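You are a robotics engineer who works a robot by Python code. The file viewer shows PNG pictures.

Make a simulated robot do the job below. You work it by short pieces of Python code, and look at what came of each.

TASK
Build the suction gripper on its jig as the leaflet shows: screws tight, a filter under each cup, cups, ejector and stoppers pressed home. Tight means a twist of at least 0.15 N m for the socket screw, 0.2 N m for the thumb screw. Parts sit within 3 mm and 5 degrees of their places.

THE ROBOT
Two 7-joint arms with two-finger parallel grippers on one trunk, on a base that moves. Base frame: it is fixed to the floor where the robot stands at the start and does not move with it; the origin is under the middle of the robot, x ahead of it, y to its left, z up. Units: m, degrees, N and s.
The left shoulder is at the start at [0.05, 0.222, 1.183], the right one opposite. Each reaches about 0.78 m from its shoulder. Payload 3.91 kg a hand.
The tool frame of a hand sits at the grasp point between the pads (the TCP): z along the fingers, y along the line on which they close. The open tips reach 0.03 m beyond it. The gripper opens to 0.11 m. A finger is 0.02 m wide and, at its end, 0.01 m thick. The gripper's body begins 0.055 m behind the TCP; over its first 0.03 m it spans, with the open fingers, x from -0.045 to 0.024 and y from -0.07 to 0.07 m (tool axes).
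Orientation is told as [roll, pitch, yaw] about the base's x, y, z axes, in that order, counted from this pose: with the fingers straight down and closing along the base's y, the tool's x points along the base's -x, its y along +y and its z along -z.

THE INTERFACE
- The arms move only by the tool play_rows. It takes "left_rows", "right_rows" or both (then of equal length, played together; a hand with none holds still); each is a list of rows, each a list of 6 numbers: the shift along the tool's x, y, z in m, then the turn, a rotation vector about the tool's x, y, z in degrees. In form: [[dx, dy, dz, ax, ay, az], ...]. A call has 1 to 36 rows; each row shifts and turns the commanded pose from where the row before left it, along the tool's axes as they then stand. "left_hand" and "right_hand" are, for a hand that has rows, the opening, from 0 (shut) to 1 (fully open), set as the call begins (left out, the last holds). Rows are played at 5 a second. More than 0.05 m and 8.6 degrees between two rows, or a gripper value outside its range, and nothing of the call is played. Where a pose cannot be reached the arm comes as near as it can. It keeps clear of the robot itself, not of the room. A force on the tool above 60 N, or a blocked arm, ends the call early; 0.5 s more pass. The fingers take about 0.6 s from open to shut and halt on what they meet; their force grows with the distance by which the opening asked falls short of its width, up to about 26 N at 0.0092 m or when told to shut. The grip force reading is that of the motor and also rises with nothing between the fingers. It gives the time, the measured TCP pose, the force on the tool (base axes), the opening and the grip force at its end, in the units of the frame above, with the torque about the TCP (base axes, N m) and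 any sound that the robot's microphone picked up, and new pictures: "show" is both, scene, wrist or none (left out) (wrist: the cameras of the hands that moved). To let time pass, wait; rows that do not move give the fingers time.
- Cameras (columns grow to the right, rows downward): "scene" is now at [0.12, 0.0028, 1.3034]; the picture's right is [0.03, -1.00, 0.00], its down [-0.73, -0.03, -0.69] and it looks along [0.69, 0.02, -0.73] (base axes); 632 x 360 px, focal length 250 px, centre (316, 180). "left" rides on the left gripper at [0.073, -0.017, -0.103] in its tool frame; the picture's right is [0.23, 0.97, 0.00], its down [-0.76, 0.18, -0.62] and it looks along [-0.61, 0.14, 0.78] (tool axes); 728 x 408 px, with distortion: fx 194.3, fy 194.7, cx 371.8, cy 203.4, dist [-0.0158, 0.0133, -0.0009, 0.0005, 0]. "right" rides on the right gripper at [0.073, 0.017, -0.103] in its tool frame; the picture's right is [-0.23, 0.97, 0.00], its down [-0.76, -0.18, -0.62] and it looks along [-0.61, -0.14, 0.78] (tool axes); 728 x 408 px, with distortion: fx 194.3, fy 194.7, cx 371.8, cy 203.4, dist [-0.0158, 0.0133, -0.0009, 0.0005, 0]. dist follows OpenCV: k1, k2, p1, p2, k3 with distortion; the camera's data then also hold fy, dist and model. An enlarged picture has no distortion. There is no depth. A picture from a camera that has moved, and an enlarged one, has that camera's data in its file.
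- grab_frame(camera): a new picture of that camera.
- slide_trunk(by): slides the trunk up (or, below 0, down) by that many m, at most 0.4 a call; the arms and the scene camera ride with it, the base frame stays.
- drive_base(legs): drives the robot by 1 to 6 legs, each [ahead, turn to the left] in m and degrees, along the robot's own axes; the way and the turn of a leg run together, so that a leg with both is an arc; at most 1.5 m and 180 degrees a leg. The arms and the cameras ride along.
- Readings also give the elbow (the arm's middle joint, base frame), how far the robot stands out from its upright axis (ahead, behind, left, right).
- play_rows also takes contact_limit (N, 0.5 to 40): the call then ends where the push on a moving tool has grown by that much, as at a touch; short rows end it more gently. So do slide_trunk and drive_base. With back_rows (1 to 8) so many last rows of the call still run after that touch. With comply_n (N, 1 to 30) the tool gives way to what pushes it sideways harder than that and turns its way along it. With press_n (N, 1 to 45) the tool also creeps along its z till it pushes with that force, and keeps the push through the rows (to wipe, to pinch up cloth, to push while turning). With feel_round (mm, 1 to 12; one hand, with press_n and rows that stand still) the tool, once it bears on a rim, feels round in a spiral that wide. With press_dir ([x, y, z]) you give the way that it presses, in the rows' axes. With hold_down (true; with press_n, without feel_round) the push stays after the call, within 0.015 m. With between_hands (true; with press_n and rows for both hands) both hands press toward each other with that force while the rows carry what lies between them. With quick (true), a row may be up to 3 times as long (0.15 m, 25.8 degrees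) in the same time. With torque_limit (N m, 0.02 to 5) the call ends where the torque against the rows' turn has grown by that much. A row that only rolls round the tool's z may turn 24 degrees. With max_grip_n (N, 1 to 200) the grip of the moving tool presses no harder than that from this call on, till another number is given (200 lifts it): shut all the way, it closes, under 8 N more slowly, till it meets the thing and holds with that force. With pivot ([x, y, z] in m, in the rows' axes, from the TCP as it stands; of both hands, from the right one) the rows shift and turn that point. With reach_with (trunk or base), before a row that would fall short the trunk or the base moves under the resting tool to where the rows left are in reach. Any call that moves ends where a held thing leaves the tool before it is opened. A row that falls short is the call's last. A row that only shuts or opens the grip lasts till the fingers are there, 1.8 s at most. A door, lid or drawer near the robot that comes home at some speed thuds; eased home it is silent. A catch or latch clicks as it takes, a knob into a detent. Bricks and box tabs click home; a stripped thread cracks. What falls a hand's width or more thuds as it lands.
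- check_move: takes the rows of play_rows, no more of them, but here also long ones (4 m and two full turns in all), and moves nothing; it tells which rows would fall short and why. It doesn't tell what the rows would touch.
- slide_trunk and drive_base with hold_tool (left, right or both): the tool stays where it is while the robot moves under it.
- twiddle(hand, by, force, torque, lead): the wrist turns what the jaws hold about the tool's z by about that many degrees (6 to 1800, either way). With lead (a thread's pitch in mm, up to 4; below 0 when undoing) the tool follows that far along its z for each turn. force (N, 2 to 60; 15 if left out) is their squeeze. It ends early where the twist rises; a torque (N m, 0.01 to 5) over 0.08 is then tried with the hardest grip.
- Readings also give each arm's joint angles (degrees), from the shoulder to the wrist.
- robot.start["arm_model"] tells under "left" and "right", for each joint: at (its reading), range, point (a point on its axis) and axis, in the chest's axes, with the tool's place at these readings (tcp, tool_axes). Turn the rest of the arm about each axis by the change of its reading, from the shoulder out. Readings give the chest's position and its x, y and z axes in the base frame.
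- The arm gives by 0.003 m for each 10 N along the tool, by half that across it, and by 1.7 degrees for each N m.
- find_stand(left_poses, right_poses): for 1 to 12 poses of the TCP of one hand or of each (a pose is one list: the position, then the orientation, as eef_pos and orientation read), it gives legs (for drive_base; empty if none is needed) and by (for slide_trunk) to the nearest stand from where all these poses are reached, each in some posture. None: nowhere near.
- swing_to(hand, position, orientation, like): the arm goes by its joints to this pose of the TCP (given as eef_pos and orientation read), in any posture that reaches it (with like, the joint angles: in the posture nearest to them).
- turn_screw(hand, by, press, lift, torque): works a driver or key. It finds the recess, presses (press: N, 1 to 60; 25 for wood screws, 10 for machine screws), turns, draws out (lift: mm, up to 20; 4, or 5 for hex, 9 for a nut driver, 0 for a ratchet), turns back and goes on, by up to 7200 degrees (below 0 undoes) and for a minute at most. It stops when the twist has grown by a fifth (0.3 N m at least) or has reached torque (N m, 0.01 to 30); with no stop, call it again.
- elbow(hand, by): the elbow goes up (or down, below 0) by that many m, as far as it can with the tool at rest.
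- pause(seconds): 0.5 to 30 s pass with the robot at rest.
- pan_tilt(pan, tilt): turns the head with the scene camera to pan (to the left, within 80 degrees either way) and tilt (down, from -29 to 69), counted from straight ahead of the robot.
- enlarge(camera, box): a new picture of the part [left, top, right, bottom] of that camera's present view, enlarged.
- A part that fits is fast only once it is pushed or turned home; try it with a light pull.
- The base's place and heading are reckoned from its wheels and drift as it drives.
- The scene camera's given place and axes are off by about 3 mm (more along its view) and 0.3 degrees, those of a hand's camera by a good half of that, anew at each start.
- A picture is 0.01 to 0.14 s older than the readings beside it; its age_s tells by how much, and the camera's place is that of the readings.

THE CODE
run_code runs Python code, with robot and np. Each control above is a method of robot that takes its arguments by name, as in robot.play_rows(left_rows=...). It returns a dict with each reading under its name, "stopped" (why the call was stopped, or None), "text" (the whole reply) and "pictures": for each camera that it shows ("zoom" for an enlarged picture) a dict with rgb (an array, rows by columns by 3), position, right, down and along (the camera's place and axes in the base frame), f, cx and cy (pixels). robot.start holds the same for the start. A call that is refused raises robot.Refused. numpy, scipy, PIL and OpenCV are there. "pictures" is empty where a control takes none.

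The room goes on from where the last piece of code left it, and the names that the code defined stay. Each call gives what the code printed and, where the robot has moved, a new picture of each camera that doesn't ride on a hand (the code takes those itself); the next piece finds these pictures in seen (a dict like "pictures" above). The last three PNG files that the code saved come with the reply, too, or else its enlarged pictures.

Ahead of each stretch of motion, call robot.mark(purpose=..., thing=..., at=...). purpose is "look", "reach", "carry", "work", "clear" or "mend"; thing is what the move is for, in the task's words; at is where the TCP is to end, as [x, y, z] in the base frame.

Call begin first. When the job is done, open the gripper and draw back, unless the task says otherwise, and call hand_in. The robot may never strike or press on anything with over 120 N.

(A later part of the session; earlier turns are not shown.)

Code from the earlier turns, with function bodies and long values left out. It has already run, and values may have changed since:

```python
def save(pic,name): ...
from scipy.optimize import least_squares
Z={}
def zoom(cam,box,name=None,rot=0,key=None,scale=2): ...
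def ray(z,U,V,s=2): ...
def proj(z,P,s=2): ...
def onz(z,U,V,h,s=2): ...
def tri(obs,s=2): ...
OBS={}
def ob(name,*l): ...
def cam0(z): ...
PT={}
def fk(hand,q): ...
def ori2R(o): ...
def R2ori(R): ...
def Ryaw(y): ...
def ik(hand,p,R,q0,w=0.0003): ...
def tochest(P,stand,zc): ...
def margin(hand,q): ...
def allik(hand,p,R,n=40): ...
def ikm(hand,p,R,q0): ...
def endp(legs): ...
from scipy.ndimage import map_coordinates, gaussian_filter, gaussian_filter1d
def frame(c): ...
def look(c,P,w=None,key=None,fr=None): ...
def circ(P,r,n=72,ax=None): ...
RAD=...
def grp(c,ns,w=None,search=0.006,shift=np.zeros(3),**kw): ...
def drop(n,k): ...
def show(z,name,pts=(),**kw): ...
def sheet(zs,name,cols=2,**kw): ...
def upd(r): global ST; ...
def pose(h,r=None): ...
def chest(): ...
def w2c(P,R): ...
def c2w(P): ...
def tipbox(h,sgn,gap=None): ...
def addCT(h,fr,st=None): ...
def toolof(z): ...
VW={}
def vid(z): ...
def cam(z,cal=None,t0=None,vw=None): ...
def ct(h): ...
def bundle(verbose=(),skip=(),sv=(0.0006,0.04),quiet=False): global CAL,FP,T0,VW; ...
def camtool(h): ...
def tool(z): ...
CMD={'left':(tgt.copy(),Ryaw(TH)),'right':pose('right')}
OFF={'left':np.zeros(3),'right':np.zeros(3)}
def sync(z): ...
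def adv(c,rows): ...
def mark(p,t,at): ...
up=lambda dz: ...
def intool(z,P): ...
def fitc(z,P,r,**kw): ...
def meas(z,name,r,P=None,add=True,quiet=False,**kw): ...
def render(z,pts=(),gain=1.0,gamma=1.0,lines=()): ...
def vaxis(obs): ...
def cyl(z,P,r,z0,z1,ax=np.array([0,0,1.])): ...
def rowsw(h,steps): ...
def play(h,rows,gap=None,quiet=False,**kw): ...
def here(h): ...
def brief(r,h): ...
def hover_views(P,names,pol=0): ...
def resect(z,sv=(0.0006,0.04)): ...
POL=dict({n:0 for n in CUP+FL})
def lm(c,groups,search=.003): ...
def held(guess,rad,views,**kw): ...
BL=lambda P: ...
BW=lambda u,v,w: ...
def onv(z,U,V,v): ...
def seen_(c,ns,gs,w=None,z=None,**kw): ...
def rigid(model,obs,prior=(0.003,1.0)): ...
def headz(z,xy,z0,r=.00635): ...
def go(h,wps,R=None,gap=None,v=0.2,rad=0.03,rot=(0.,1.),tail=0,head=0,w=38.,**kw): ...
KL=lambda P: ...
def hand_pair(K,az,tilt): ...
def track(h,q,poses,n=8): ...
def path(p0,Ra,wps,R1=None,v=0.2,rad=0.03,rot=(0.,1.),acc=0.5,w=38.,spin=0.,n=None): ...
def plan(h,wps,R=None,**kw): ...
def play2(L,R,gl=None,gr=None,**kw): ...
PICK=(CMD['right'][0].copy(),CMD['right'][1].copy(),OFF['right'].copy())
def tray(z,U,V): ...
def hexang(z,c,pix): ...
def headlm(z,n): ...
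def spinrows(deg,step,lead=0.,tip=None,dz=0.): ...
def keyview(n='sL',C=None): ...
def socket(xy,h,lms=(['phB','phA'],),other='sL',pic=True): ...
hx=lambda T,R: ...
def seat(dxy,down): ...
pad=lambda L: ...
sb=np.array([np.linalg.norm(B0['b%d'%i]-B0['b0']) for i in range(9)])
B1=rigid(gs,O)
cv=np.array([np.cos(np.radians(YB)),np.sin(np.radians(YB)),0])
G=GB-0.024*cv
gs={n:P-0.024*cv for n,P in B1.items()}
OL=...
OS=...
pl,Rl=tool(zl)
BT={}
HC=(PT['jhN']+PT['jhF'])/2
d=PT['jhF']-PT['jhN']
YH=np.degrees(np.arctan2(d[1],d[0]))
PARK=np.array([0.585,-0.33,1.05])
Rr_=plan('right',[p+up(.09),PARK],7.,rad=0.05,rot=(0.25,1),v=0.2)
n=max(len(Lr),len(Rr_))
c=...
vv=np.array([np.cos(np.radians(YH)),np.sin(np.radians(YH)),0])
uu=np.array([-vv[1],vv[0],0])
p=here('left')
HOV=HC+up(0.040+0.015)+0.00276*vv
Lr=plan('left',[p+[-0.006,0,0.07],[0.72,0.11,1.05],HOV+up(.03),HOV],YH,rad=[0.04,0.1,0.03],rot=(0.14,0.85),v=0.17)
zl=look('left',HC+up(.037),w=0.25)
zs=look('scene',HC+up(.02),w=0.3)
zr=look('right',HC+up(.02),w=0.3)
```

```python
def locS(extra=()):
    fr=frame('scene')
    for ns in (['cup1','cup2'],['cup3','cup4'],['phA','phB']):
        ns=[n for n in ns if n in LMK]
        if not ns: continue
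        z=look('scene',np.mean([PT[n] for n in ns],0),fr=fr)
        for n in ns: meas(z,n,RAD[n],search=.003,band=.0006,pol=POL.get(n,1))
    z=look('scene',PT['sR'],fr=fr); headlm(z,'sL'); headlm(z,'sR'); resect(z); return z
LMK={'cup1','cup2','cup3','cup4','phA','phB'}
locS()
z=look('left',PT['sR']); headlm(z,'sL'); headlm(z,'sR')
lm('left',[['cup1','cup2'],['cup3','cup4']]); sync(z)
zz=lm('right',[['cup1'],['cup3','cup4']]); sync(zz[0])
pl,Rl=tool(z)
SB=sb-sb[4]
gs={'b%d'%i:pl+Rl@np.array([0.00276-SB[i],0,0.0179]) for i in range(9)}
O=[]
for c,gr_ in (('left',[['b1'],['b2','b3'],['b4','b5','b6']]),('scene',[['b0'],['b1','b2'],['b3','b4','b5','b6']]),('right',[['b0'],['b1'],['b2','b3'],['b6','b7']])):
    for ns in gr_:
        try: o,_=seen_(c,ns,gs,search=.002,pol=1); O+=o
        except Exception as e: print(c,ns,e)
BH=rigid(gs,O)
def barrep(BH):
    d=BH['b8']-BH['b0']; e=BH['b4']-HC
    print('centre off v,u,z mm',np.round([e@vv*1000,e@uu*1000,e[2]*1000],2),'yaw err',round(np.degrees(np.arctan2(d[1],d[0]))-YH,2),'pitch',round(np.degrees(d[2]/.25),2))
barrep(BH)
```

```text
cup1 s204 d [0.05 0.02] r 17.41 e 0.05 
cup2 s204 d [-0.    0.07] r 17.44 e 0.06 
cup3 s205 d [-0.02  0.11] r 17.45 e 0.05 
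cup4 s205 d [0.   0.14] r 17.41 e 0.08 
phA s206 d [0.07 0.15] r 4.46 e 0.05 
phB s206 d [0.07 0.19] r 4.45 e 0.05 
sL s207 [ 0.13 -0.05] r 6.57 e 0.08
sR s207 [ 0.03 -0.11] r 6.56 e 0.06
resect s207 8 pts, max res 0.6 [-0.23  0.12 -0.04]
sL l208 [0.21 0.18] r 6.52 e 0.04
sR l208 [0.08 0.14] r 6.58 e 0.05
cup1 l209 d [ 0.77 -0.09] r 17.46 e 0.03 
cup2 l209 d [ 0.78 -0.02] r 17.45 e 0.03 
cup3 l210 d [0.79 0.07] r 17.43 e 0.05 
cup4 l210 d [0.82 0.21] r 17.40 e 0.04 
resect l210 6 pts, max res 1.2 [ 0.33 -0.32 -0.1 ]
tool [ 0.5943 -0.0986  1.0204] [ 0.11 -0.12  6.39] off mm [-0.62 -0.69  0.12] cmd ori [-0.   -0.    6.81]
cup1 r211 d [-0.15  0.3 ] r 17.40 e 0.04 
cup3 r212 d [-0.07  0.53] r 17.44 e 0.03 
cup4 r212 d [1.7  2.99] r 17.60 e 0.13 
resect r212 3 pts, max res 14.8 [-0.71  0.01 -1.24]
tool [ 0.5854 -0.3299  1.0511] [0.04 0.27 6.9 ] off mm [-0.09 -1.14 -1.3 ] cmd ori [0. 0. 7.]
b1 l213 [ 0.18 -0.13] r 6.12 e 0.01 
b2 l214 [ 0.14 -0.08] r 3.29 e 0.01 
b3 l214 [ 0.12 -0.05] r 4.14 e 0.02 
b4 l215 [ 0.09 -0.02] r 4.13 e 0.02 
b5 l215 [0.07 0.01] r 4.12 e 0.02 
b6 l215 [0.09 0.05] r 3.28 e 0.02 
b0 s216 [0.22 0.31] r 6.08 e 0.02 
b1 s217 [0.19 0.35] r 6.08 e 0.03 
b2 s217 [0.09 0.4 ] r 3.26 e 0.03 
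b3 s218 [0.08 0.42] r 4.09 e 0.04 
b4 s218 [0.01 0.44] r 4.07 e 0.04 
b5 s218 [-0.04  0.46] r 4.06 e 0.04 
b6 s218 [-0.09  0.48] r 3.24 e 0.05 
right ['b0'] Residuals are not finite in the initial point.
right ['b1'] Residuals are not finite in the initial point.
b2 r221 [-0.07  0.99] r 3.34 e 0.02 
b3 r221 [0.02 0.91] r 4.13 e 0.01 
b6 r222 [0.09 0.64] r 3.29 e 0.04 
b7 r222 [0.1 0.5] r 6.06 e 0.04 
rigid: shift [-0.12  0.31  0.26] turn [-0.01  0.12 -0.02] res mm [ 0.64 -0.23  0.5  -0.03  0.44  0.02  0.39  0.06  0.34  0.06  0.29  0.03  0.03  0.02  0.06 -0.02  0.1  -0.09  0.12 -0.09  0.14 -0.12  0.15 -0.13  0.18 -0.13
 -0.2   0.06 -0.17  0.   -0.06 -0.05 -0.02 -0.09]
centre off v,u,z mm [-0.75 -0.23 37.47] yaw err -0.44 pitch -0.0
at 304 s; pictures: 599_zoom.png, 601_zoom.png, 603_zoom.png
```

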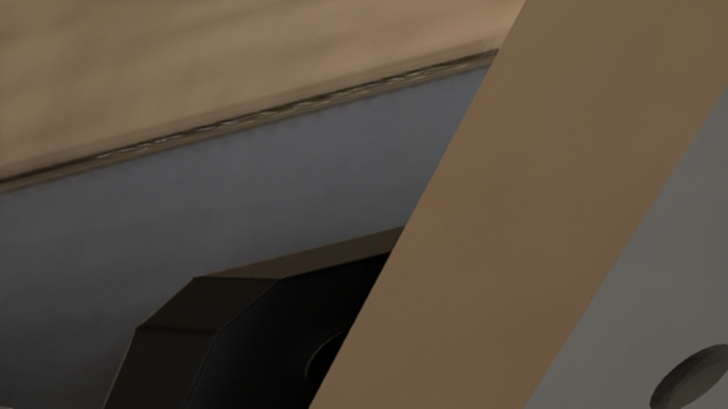

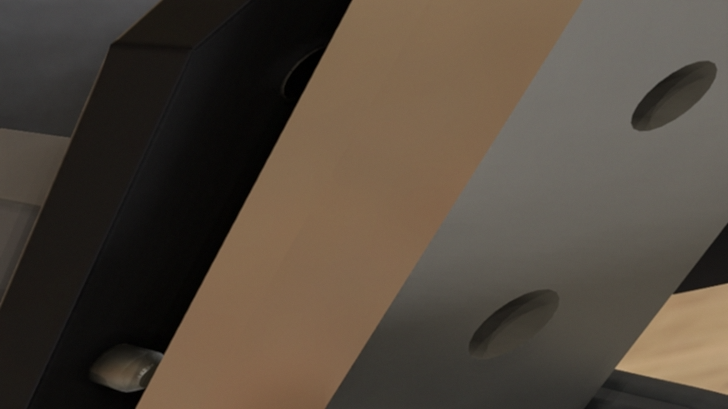

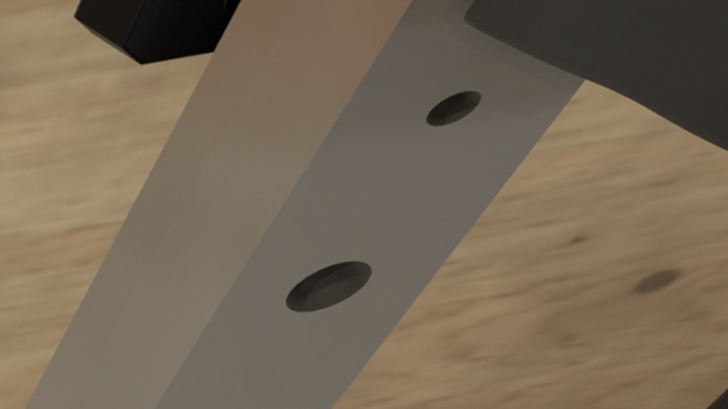

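```python
OBS['cup4']=[o for o in OBS['cup4'] if o[0]!='r212']; resect(zz[0]); sync(zz[0])
corr=0.00075*vv+0.00023*uu
rows=rowsw('left',[corr*.6+up(-.003),corr*.4+up(-.003)]+[up(-.003)]*3+[up(-.002)]*2)
rows[0][5]=-0.25; rows[1][5]=-0.19
mark('carry','bar',here('left')+corr+up(-.0155))
play('left',rows,contact_limit=7)
print(here('left'))
zs=look('scene',HC+up(.01),w=0.2); show(zs,'z2.png',[PT['jhN']+up(.022),PT['jhF']+up(.022)],gamma=.7)
zr=look('right',HC+up(.005),w=0.3); show(zr,'z3.png',[PT['jhN']+up(.022),PT['jhF']+up(.022)],gamma=.7)
```

```text
resect r211 2 pts, max res 0.5 [-0.39  0.13 -0.23]
tool [ 0.5861 -0.3297  1.0504] [0.01 0.27 6.95] off mm [ 0.68 -0.88 -2.01] cmd ori [0. 0. 7.]
t 305.9 left [0.5942, -0.097, 1.004] [0.1, -0.1, 6.8] F [-0.8, -0.2, -4.5] T [0.01, 0.02, 0.0] gap 0.0338 grip 25.8 q [84.5, 17.1, -81.2, 97.7, 85.6, -97.8, 94.3] chest z 1.1822
   >> left joints allow a turn about the tool's z of: [260.0, -80.0] | stopped in row 7 (left hand): the force on the tool changed by as much as was asked; the commanded pose now lies on the row's line, as far along as the tool got
[ 0.5951 -0.0983  1.004 ]
at 306 s; pictures: scene, z2.png, z3.png
```

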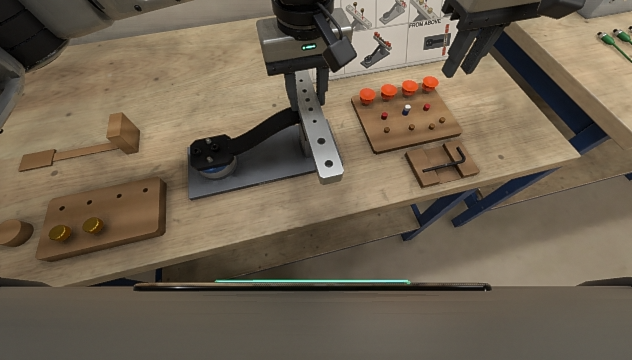

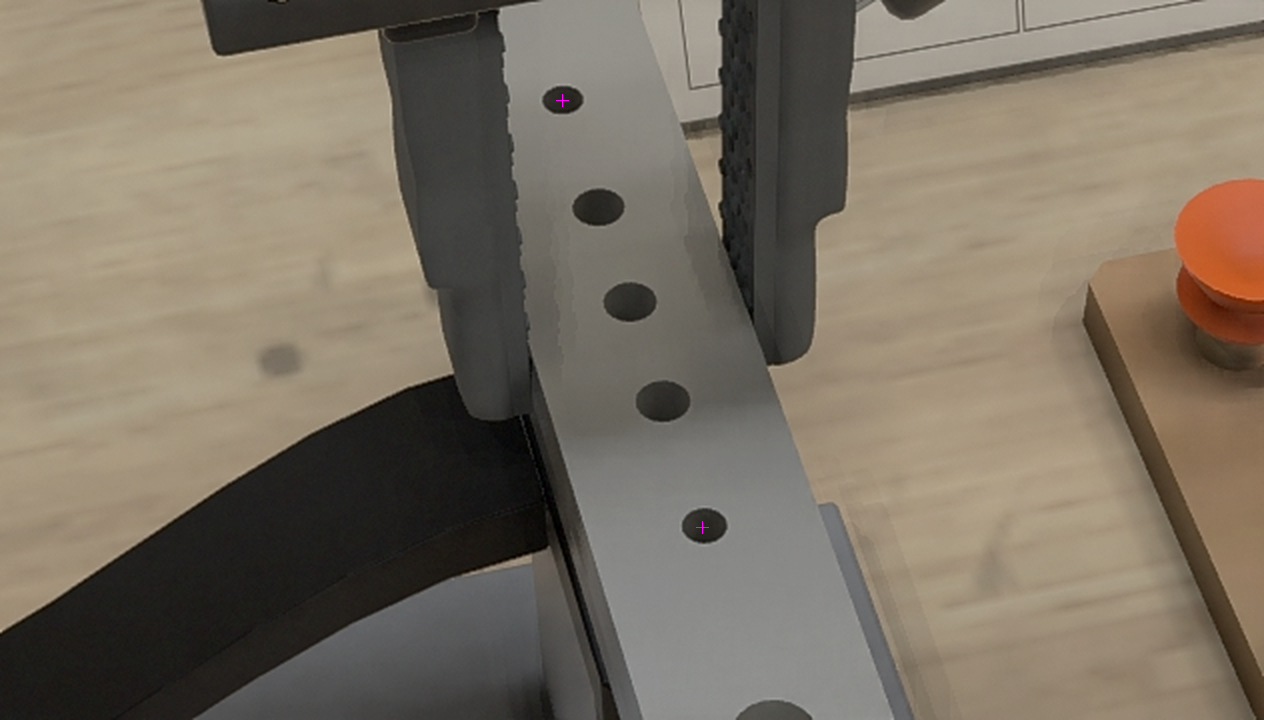

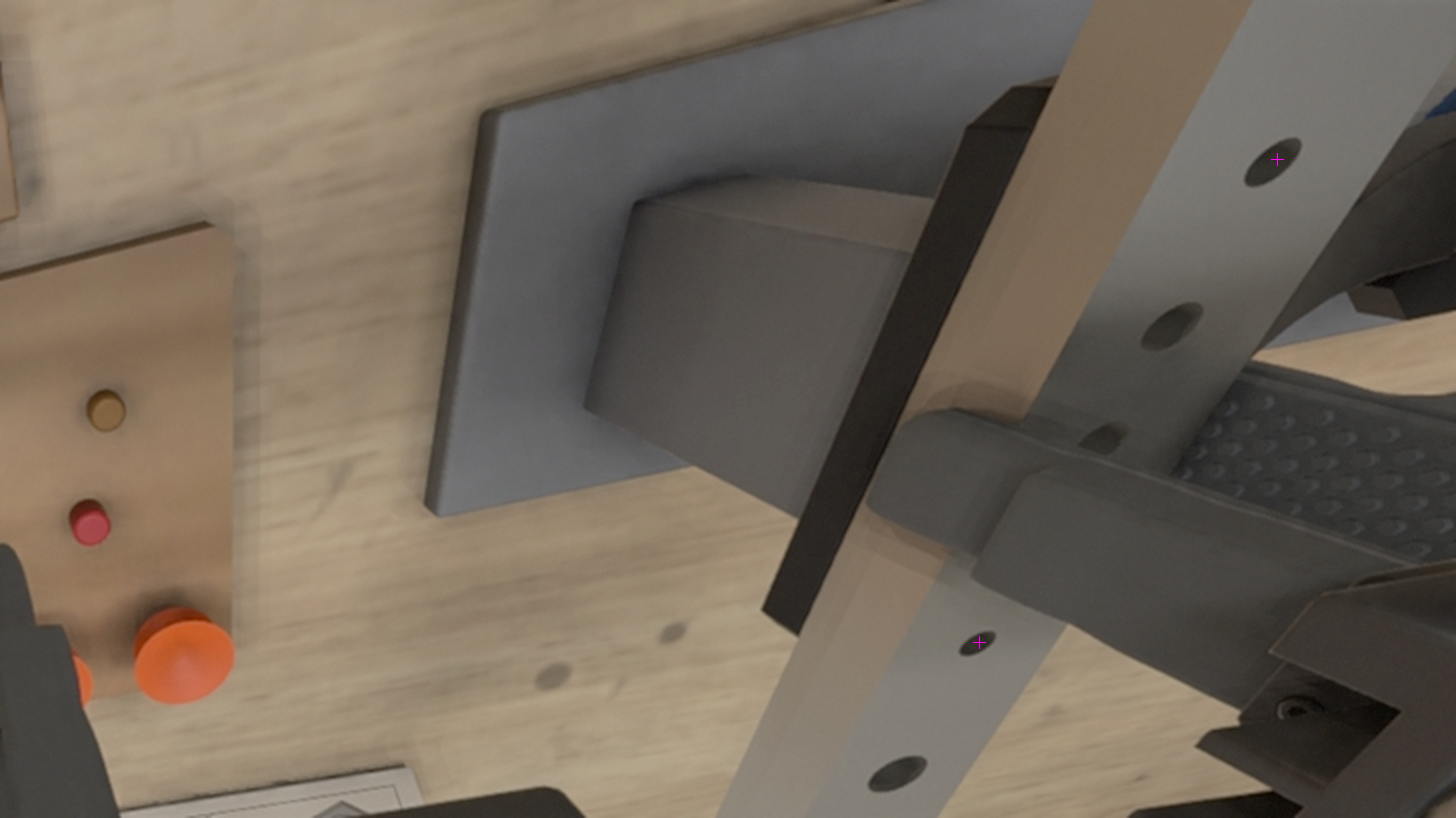

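```python
z=look('scene',(PT['thA']+PT['thB'])/2); show(z,'z1.png',[PT['thA'],PT['thB']],gamma=.7)
GA=PT['thA']+up(.018); p=here('left')
OFF['left']=np.array([-0.0003,-0.0005,0])
rows=plan('left',[p+up(.05),[0.53,0.18,1.03],GA+up(.05),GA+up(.022)],7.,rad=[0.03,0.1,0.03],v=0.25)
chk=robot.check_move(left_rows=rows)['text']; print(len(rows),chk)
c=CMD['left']
for i,r in enumerate(rows):
    c=adv(c,[r]); print(i,c[0].round(3))
```

```text
16 every row is in reach
0 [ 0.596 -0.098  1.015]
1 [ 0.595 -0.096  1.038]
2 [ 0.592 -0.085  1.049]
3 [ 0.587 -0.062  1.051]
4 [ 0.578 -0.022  1.047]
5 [0.567 0.025 1.043]
6 [0.556 0.072 1.039]
7 [0.544 0.119 1.034]
8 [0.531 0.161 1.027]
9 [0.517 0.2   1.016]
10 [0.501 0.238 1.003]
11 [0.483 0.272 0.987]
12 [0.469 0.3   0.974]
13 [0.46  0.317 0.959]
14 [0.457 0.324 0.942]
15 [0.456 0.324 0.935]
at 306 s; pictures: scene, z1.png
```

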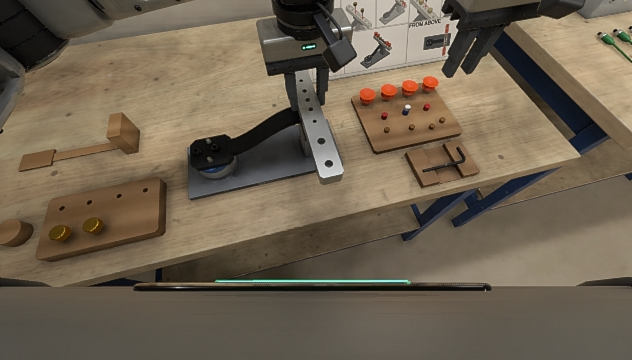

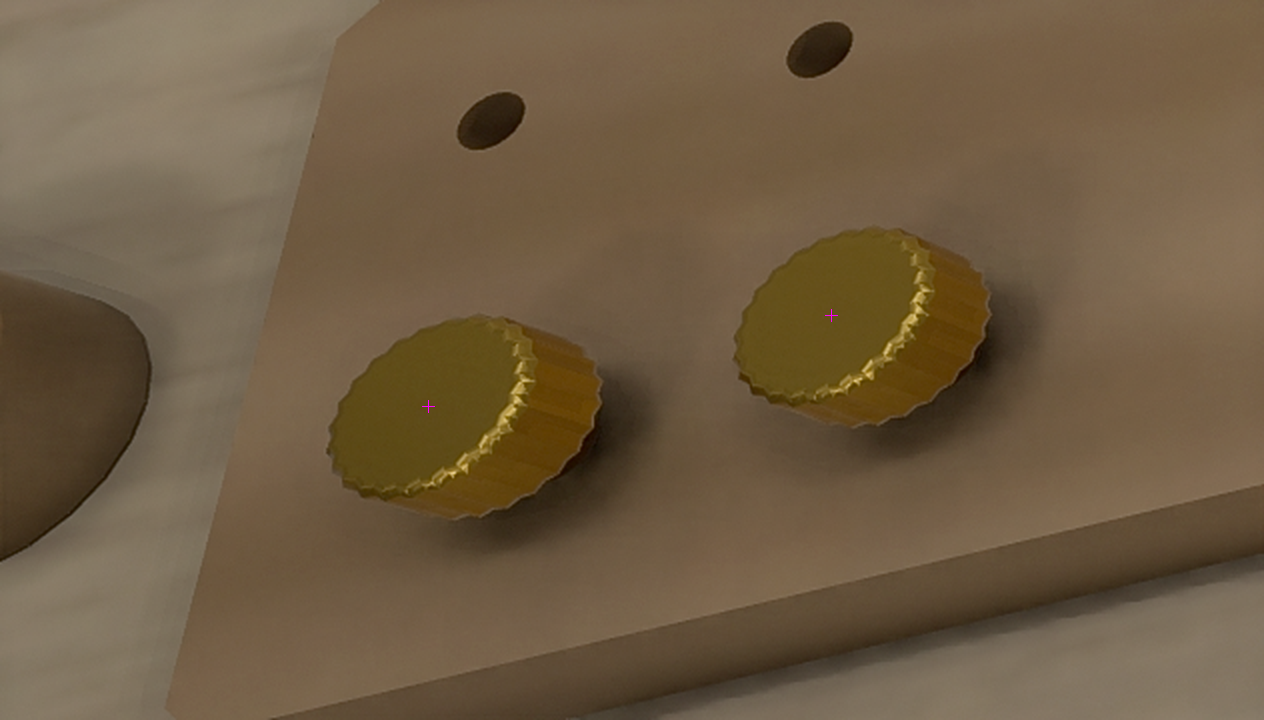

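```python
mark('clear','bar',p+up(.05))
play('left',[[0]*6],gap=0.045,quiet=True)
mark('reach','thumb screw',GA)
play('left',rows)
zz=lm('left',[['phA','phB']]); sync(zz[0])
zl=look('left',(PT['thA']+PT['thB'])/2,w=0.14); show(zl,'z1.png',[PT['thA'],PT['thB']],gamma=.7)
locS()
gs={'b%d'%i:HC+up(.022)+SB[i]*vv for i in range(9)}
O=[]
for c,gr_ in (('scene',[['b0'],['b1','b2'],['b3','b4','b5','b6'],['b7','b8']]),('right',[['b2','b3'],['b4','b5'],['b6','b7'],['b8']])):
    for ns in gr_:
        try: o,_=seen_(c,ns,gs,search=.002,pol=1); O+=o
        except Exception as e: print(c,ns,e)
BS=rigid(gs,O); barrep(BS)
```

```text
t 310.2 left [0.4575, 0.3246, 0.9341] [0.1, -0.1, 6.8] F [0.2, -0.2, -0.6] T [-0.02, 0.01, 0.01] gap 0.0446 grip 0.1 q [70.3, 112.7, -89.4, 135.1, 82.6, -72.2, 38.0] chest z 1.1818
   >> left joints allow a turn about the tool's z of: [210.0, -130.0]
phA l226 d [0.86 0.34] r 4.47 e 0.02 
phB l226 d [ 0.83 -0.02] r 4.48 e 0.02 
resect l226 2 pts, max res 0.6 [ 0.07 -0.63  0.39]
tool [0.458  0.3238 0.9356] [0.06 0.05 6.82] off mm [ 1.57 -0.25  1.07] cmd ori [-0. -0.  7.]
cup1 s228 d [-0.    0.14] r 17.46 e 0.04 
cup2 s228 d [-0.02  0.14] r 17.43 e 0.05 
cup3 s229 d [-0.05  0.14] r 17.45 e 0.06 
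cup4 s229 d [-0.04  0.17] r 17.38 e 0.06 
phA s230 d [0.06 0.15] r 4.43 e 0.05 
phB s230 d [0.01 0.18] r 4.44 e 0.04 
sL s231 [-0.13 -0.09] r 6.30 e 0.06
sR s231 [-0.14 -0.18] r 6.27 e 0.05
resect s231 8 pts, max res 1.1 [-0.22  0.02 -0.08]
b0 s232 [ 0.29 -0.33] r 6.07 e 0.02 
b1 s233 [ 0.28 -0.26] r 6.07 e 0.02 
b2 s233 [ 0.24 -0.18] r 3.23 e 0.04 
b3 s234 [ 0.26 -0.14] r 4.04 e 0.02 
b4 s234 [ 0.25 -0.1 ] r 4.03 e 0.03 
b5 s234 [ 0.25 -0.08] r 4.04 e 0.04 
b6 s234 [0.23 0.01] r 3.22 e 0.04 
b7 s235 [0.27 0.06] r 6.04 e 0.04 
b8 s235 [0.28 0.14] r 6.03 e 0.04 
b2 r236 [ 0.39 -0.51] r 3.31 e 0.02 
b3 r236 [ 0.33 -0.46] r 4.09 e 0.02 
b4 r237 [ 0.23 -0.47] r 4.08 e 0.02 
b5 r237 [ 0.14 -0.41] r 4.09 e 0.03 
b6 r238 [ 0.01 -0.42] r 3.27 e 0.03 
b7 r238 [-0.14 -0.37] r 6.03 e 0.04 
b8 r239 [-0.22 -0.24] r 6.03 e 0.05 
rigid: shift [ 0.39 -0.11 -0.22] turn [ 0.   -0.01  0.13] res mm [ 0.04  0.    0.02  0.03  0.02  0.02  0.01  0.05  0.01  0.06 -0.02  0.07  0.01  0.07 -0.02  0.11 -0.02  0.14  0.03 -0.04  0.03 -0.02  0.03  0.05 -0.01  0.09
  0.01  0.16  0.    0.22 -0.04  0.22]
centre off v,u,z mm [ 0.38 -0.16 21.78] yaw err 0.13 pitch 0.01
at 310 s; pictures: scene, z1.png
```

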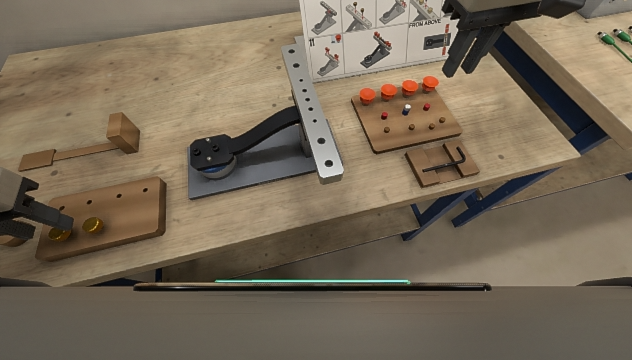

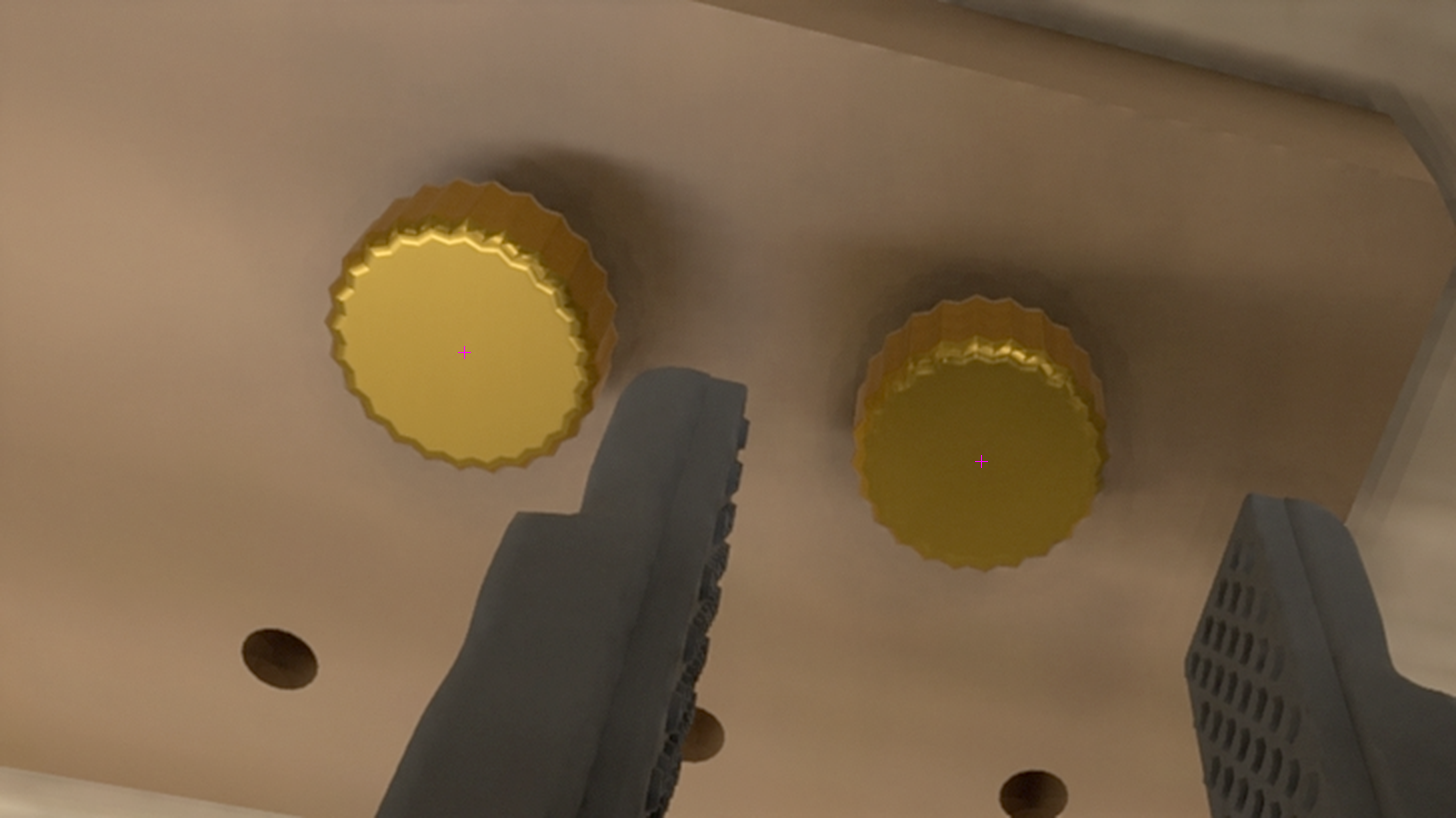

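```python
for n in BS: PT[n]=BS[n].copy(); OBS[n]=[]
for n,k,U,V in O: OBS[n].append((k,U,V))
GA=PT['thA']+up(.017)
mark('reach','thumb screw',GA)
go('left',[GA+up(.008),GA],gap=0.039,v=0.08,rad=0.008)
play('left',[[0]*6],gap=0)
zz=lm('left',[['phB']]); sync(zz[0])
zl=look('left',PT['thA'],w=0.1); show(zl,'z1.png',[PT['thA'],PT['thB']],gamma=.7)
p=here('left')
H1=PT['b6']+up(0.021+0.017+0.034+0.010)
rows=plan('left',[p+up(.075),[0.53,0.20,1.05],H1+up(.015),H1],7.,rad=[0.03,0.1,0.02],v=0.25)
print(H1,len(rows),robot.check_move(left_rows=rows)['text'])
```

```text
t 311.1 left [0.456, 0.3253, 0.9108] [0.2, -0.1, 6.8] F [0.2, 0.2, -0.5] T [0.03, -0.01, 0.01] gap 0.0388 grip 0.1 q [72.0, 110.8, -97.1, 133.6, 77.5, -68.4, 39.3] chest z 1.187
   >> left joints allow a turn about the tool's z of: [210.0, -130.0]
t 311.7 left [0.4561, 0.3253, 0.9112] [0.2, -0.1, 6.8] F [-0.1, 0.2, 1.6] T [0.04, -0.01, -0.05] gap 0.0239 grip 26.1 q [72.0, 110.8, -97.0, 133.6, 77.5, -68.4, 39.3] chest z 1.187
   >> left joints allow a turn about the tool's z of: [210.0, -130.0]
phB l240 d [-1.54 -1.95] r 4.46 e 0.13 
resect l240 1 pts, max res 0.4 [1.45 1.52 0.19]
tool [0.4574 0.3272 0.9123] [ 0.12 -0.06  6.84] off mm [2.81 3.37 1.81] cmd ori [-0. -0.  7.]
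[ 0.6383 -0.0928  1.069 ] 16 every row is in reach
at 312 s; pictures: scene, z1.png
```

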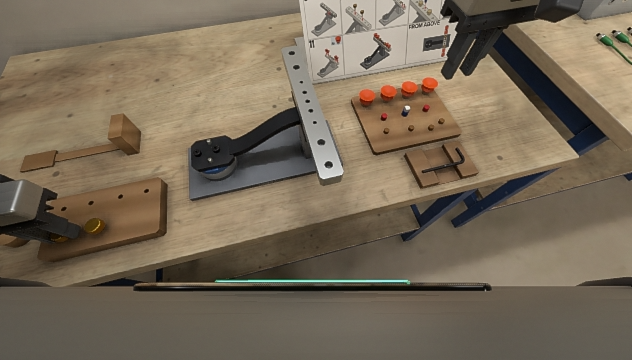

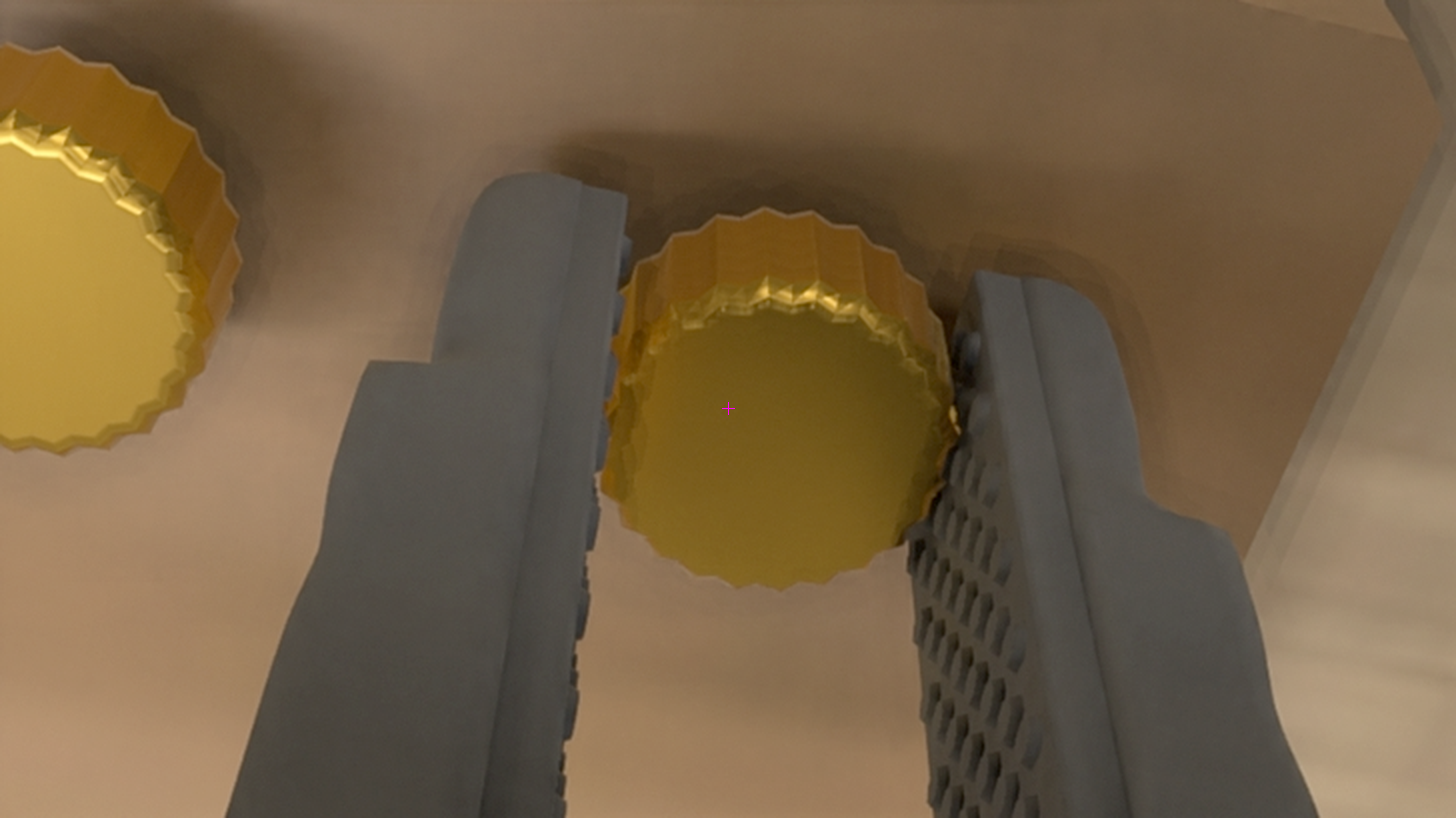

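```python
OBS['phB']=[o for o in OBS['phB'] if o[0]!='l240']; VW.pop(zz[0]['_v'],None); OFF['left']=np.array([.00157,-.00025,.00107])
p=here('left'); H1=PT['b6']+up(0.0606+0.009)
OFFJ=np.array([-0.0006,-0.0005,0]); Hc=H1+OFF['left']-OFFJ
rows=plan('left',[p+up(.075),[0.53,0.20,1.05],Hc+up(.022),Hc],7.,rad=[0.03,0.1,0.02],v=0.25)
chk=robot.check_move(left_rows=rows)['text']; print(len(rows),chk); assert 'short' not in chk
mark('carry','thumb screw',H1)
play('left',rows+[[0]*6]); OFF['left']=OFFJ.copy()
zl=look('left',PT['b6']+up(.02),w=0.14); show(zl,'z1.png',[PT['b6']],gamma=.7)
zs=look('scene',PT['b6']+up(.02)); show(zs,'z2.png',[PT['b6']],gamma=.7)
zr=look('right',PT['b6']+up(.02)); show(zr,'z3.png',[PT['b6']],gamma=.7)
```

```text
17 every row is in reach
t 315.8 left [0.637, -0.093, 1.0575] [0.2, -0.1, 6.8] F [0.3, 0.3, -1.3] T [0.0, 0.03, -0.01] gap 0.0239 grip 25.7 q [92.2, 16.2, -80.8, 87.2, 91.6, -99.9, 85.8] chest z 1.1823
   >> left joints allow a turn about the tool's z of: [250.0, -80.0]
at 316 s; pictures: scene, z1.png, z2.png, z3.png
```

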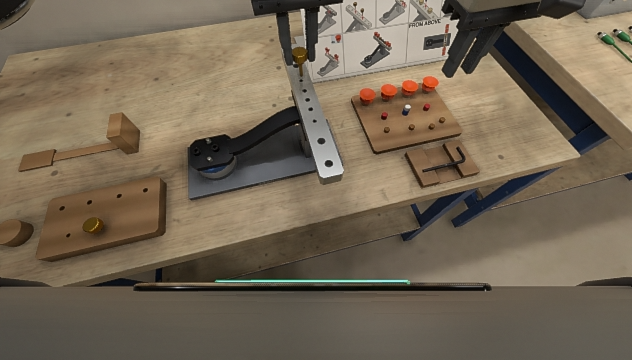

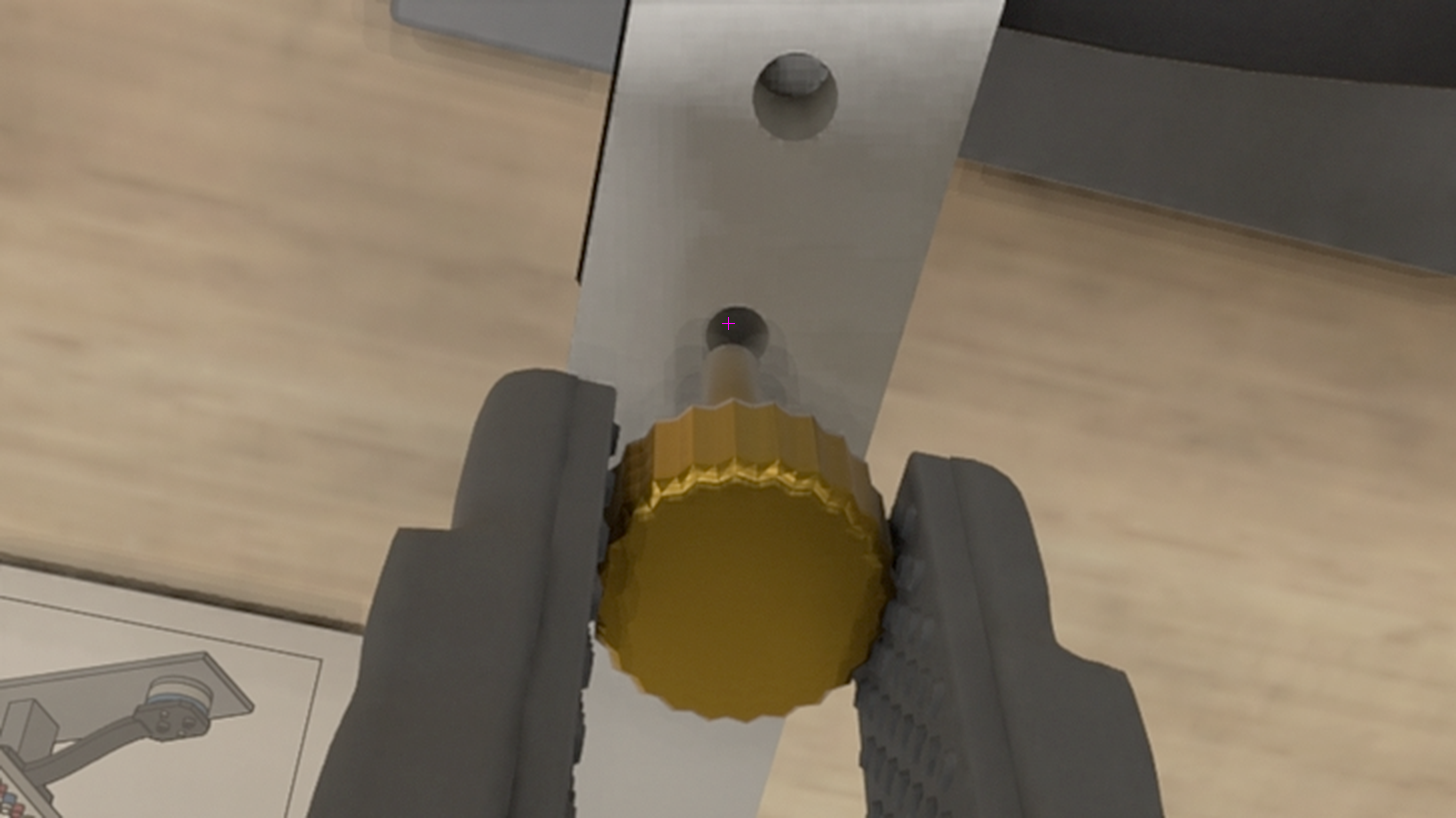

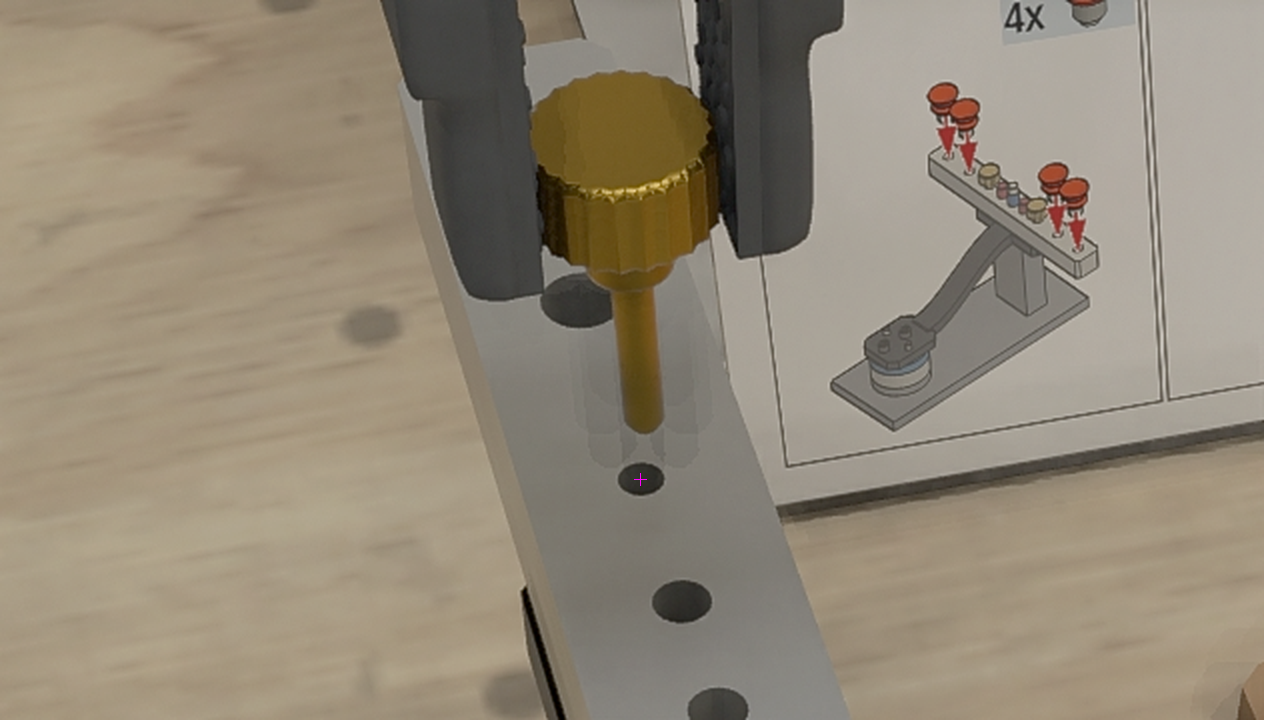

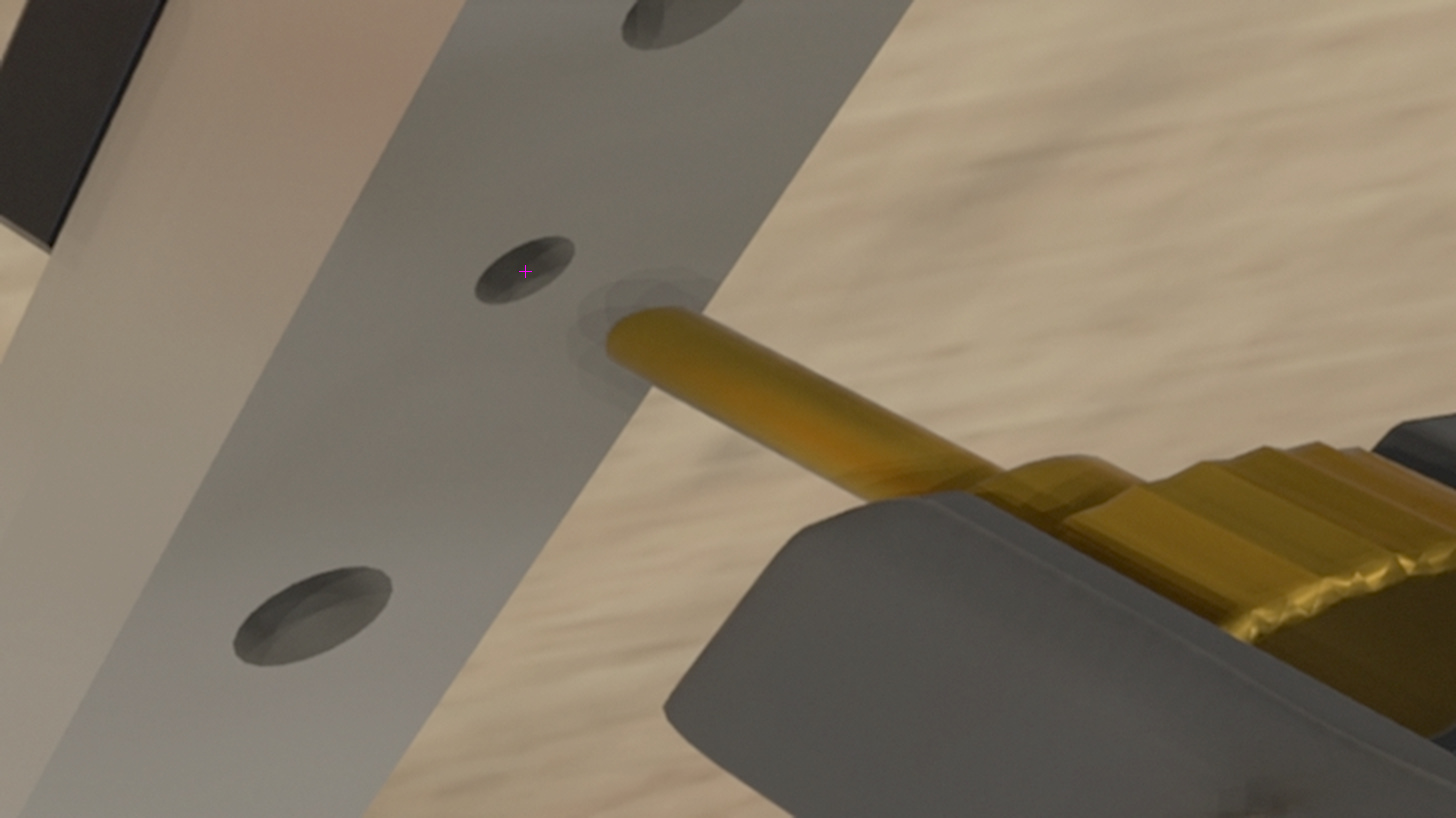

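```python
def locB(c,groups):
    fr=frame(c); zs_=[]
    for ns in groups:
        z=look(c,np.mean([PT[n] for n in ns],0),fr=fr); zs_.append(z)
        for n in ns:
            try: meas(z,n,RAD[n],search=.0025,band=.0005,pol=POL.get(n,1))
            except Exception as e: print(n,'failed')
    resect(z); return z
z=locB('left',[['b3','b4'],['b5'],['cup1','cup2']]); sync(z)
locB('scene',[['b0'],['b2','b3','b4','b5','b6'],['cup1','cup2']])
z=locB('right',[['b2','b3'],['b5','b6','b7'],['cup1']])
```

```text
b3 l245 d [0.98 1.16] r 4.11 e 0.01 
b4 l245 d [1.01 1.24] r 4.11 e 0.01 
b5 l246 d [1.02 1.27] r 4.13 e 0.02 
cup1 l247 d [1.65 1.64] r 17.50 e 0.03 
cup2 l247 d [1.71 1.66] r 17.50 e 0.04 
resect l247 5 pts, max res 1.3 [-0.68 -0.85 -0.83]
tool [ 0.6375 -0.093   1.0576] [ 0.07 -0.05  6.84] off mm [-1.34 -0.7   0.96] cmd ori [-0. -0.  7.]
b0 s248 d [ 0.02 -0.1 ] r 6.07 e 0.03 
b2 s249 d [ 0.04 -0.11] r 3.26 e 0.03 
b3 s249 d [ 0.06 -0.11] r 4.06 e 0.03 
b4 s249 d [ 0.08 -0.1 ] r 4.06 e 0.03 
b5 s249 d [ 0.09 -0.11] r 4.05 e 0.03 
b6 s249 d [ 0.12 -0.12] r 3.24 e 0.04 
cup1 s250 d [0.04 0.  ] r 17.43 e 0.07 
cup2 s250 d [0.05 0.01] r 17.45 e 0.07 
resect s250 8 pts, max res 0.3 [-0.17  0.05 -0.05]
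b2 r251 d [0.11 0.02] r 3.32 e 0.02 
b3 r251 d [0.09 0.01] r 4.10 e 0.02 
b5 r252 d [-0.07 -0.1 ] r 4.10 e 0.02 
b6 r252 d [-0.11 -0.13] r 3.29 e 0.03 
b7 r252 d [-0.19 -0.14] r 6.05 e 0.04 
cup1 r253 d [-0.18  0.34] r 17.40 e 0.04 
resect r253 6 pts, max res 0.4 [-0.42  0.11 -0.36]
at 316 s; pictures: 668_zoom.png, 669_zoom.png, 670_zoom.png
```

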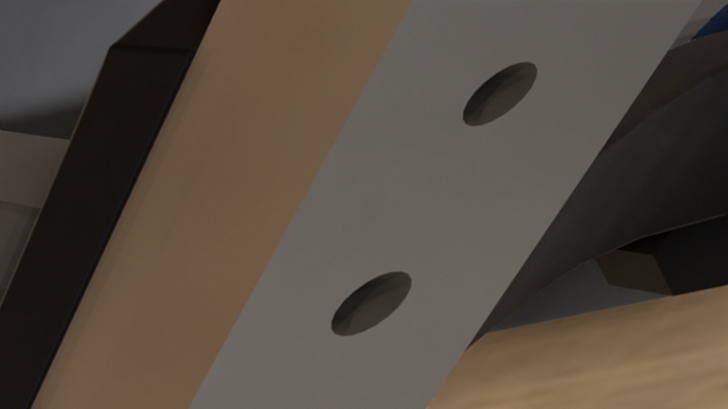

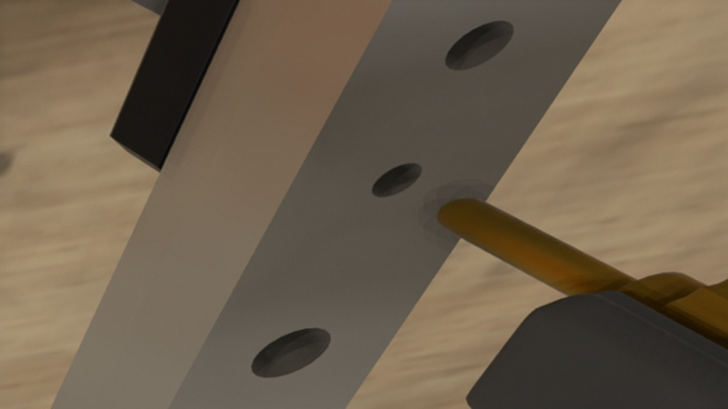

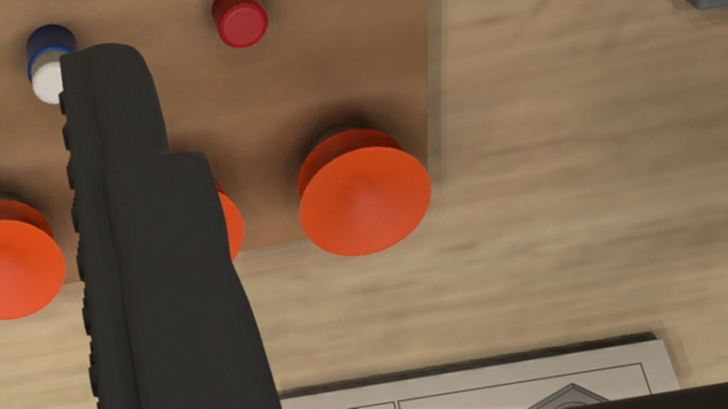

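```python
def sil(z,P,r,hs,band=0.002,tol=0.0004):
    """outline of an upright cylinder near P: list of (height, n, offset along n, half width)"""
    rgb=np.asarray(z['rgb']).astype(float); G=[gaussian_filter(rgb[...,i],0.7) for i in range(3)]; p,_=cam(z); out=[]
    n=np.cross([0,0,1.],np.r_[P[:2],0]-p); n/=np.linalg.norm(n); t=np.linspace(-r-band,r+band,321)
    for h in hs:
        X=np.r_[P[:2],0]+t[None,:,None]*n+np.array([0,0,1.])*(h+np.linspace(-.0007,.0007,5))[:,None,None]
        uv=proj(z,X,1)-.5; S=np.stack([map_coordinates(g,[uv[...,1],uv[...,0]],order=1,mode='nearest') for g in G],-1).mean(0)
        e=np.linalg.norm(np.gradient(gaussian_filter1d(S,2,axis=0),axis=0),axis=1)
        sc=np.sqrt(np.outer(e,e))*(abs(t[None,:]-t[:,None]-2*r)<2*tol); i,j=np.unravel_index(sc.argmax(),sc.shape)
        out.append((h,n,(t[i]+t[j])/2,(t[j]-t[i])/2)); z.setdefault('px',[]).append(proj(z,np.array([X[2,i],X[2,i],X[2,j],X[2,j]])))
    return out
def axisfit(P,r,views,z0,**kw):
    A=[];b=[]
    for z,hs in views:
        s=sil(z,P,r,hs,**kw); print(z['key'],'n',s[0][1][:2].round(2),'off',[round(o[2]*1000,2) for o in s],'hw',[round(o[3]*1000,2) for o in s])
        for h,n,o,w in s: A.append(np.r_[n[:2],n[:2]*(h-z0)]); b.append(o)
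    A=np.array(A); b=np.array(b)
    s=least_squares(lambda x:np.r_[(A@x-b)/0.00008,x[2:]/0.02],np.zeros(4),loss='soft_l1',x_scale=[1e-3,1e-3,1e-2,1e-2]); x=s.x
    print('axis at z0: off mm',(x[:2]*1000).round(2),'tilt deg',np.degrees(x[2:]).round(2),'res',((A@x-b)*1000).round(2))
    return x
ZB=PT['b6'][2]
x=axisfit(PT['b6'],0.0028,[(zs,ZB+np.array([.013,.018,.023,.028])),(zr,ZB+np.array([.013,.018,.023,.027])),(zl,ZB+np.array([.013,.016]))],ZB+0.009)
show(zs,'z2.png',[PT['b6']+up(h) for h in (0,.01,.02,.03,.04,.05)],gamma=.7); show(zr,'z3.png',[PT['b6']+up(h) for h in (0,.01,.02,.03,.04,.05)],gamma=.7)
```

```text
s243 n [0.06 1.  ] off [np.float64(-0.96), np.float64(-0.86), np.float64(-0.73), np.float64(-0.54)] hw [np.float64(2.85), np.float64(2.74), np.float64(2.8), np.float64(2.88)]
r244 n [-0.87  0.49] off [np.float64(0.32), np.float64(0.32), np.float64(0.37), np.float64(0.42)] hw [np.float64(2.81), np.float64(2.86), np.float64(2.86), np.float64(2.85)]
l242 n [-0.34  0.94] off [np.float64(-0.63), np.float64(2.07)] hw [np.float64(2.4), np.float64(2.64)]
axis at z0: off mm [-0.87 -1.01] tilt deg [0.25 1.44] res [ 0.    0.02  0.03 -0.04 -0.02  0.03  0.01 -0.    0.07 -2.56]
at 316 s; pictures: z2.png, z3.png
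```

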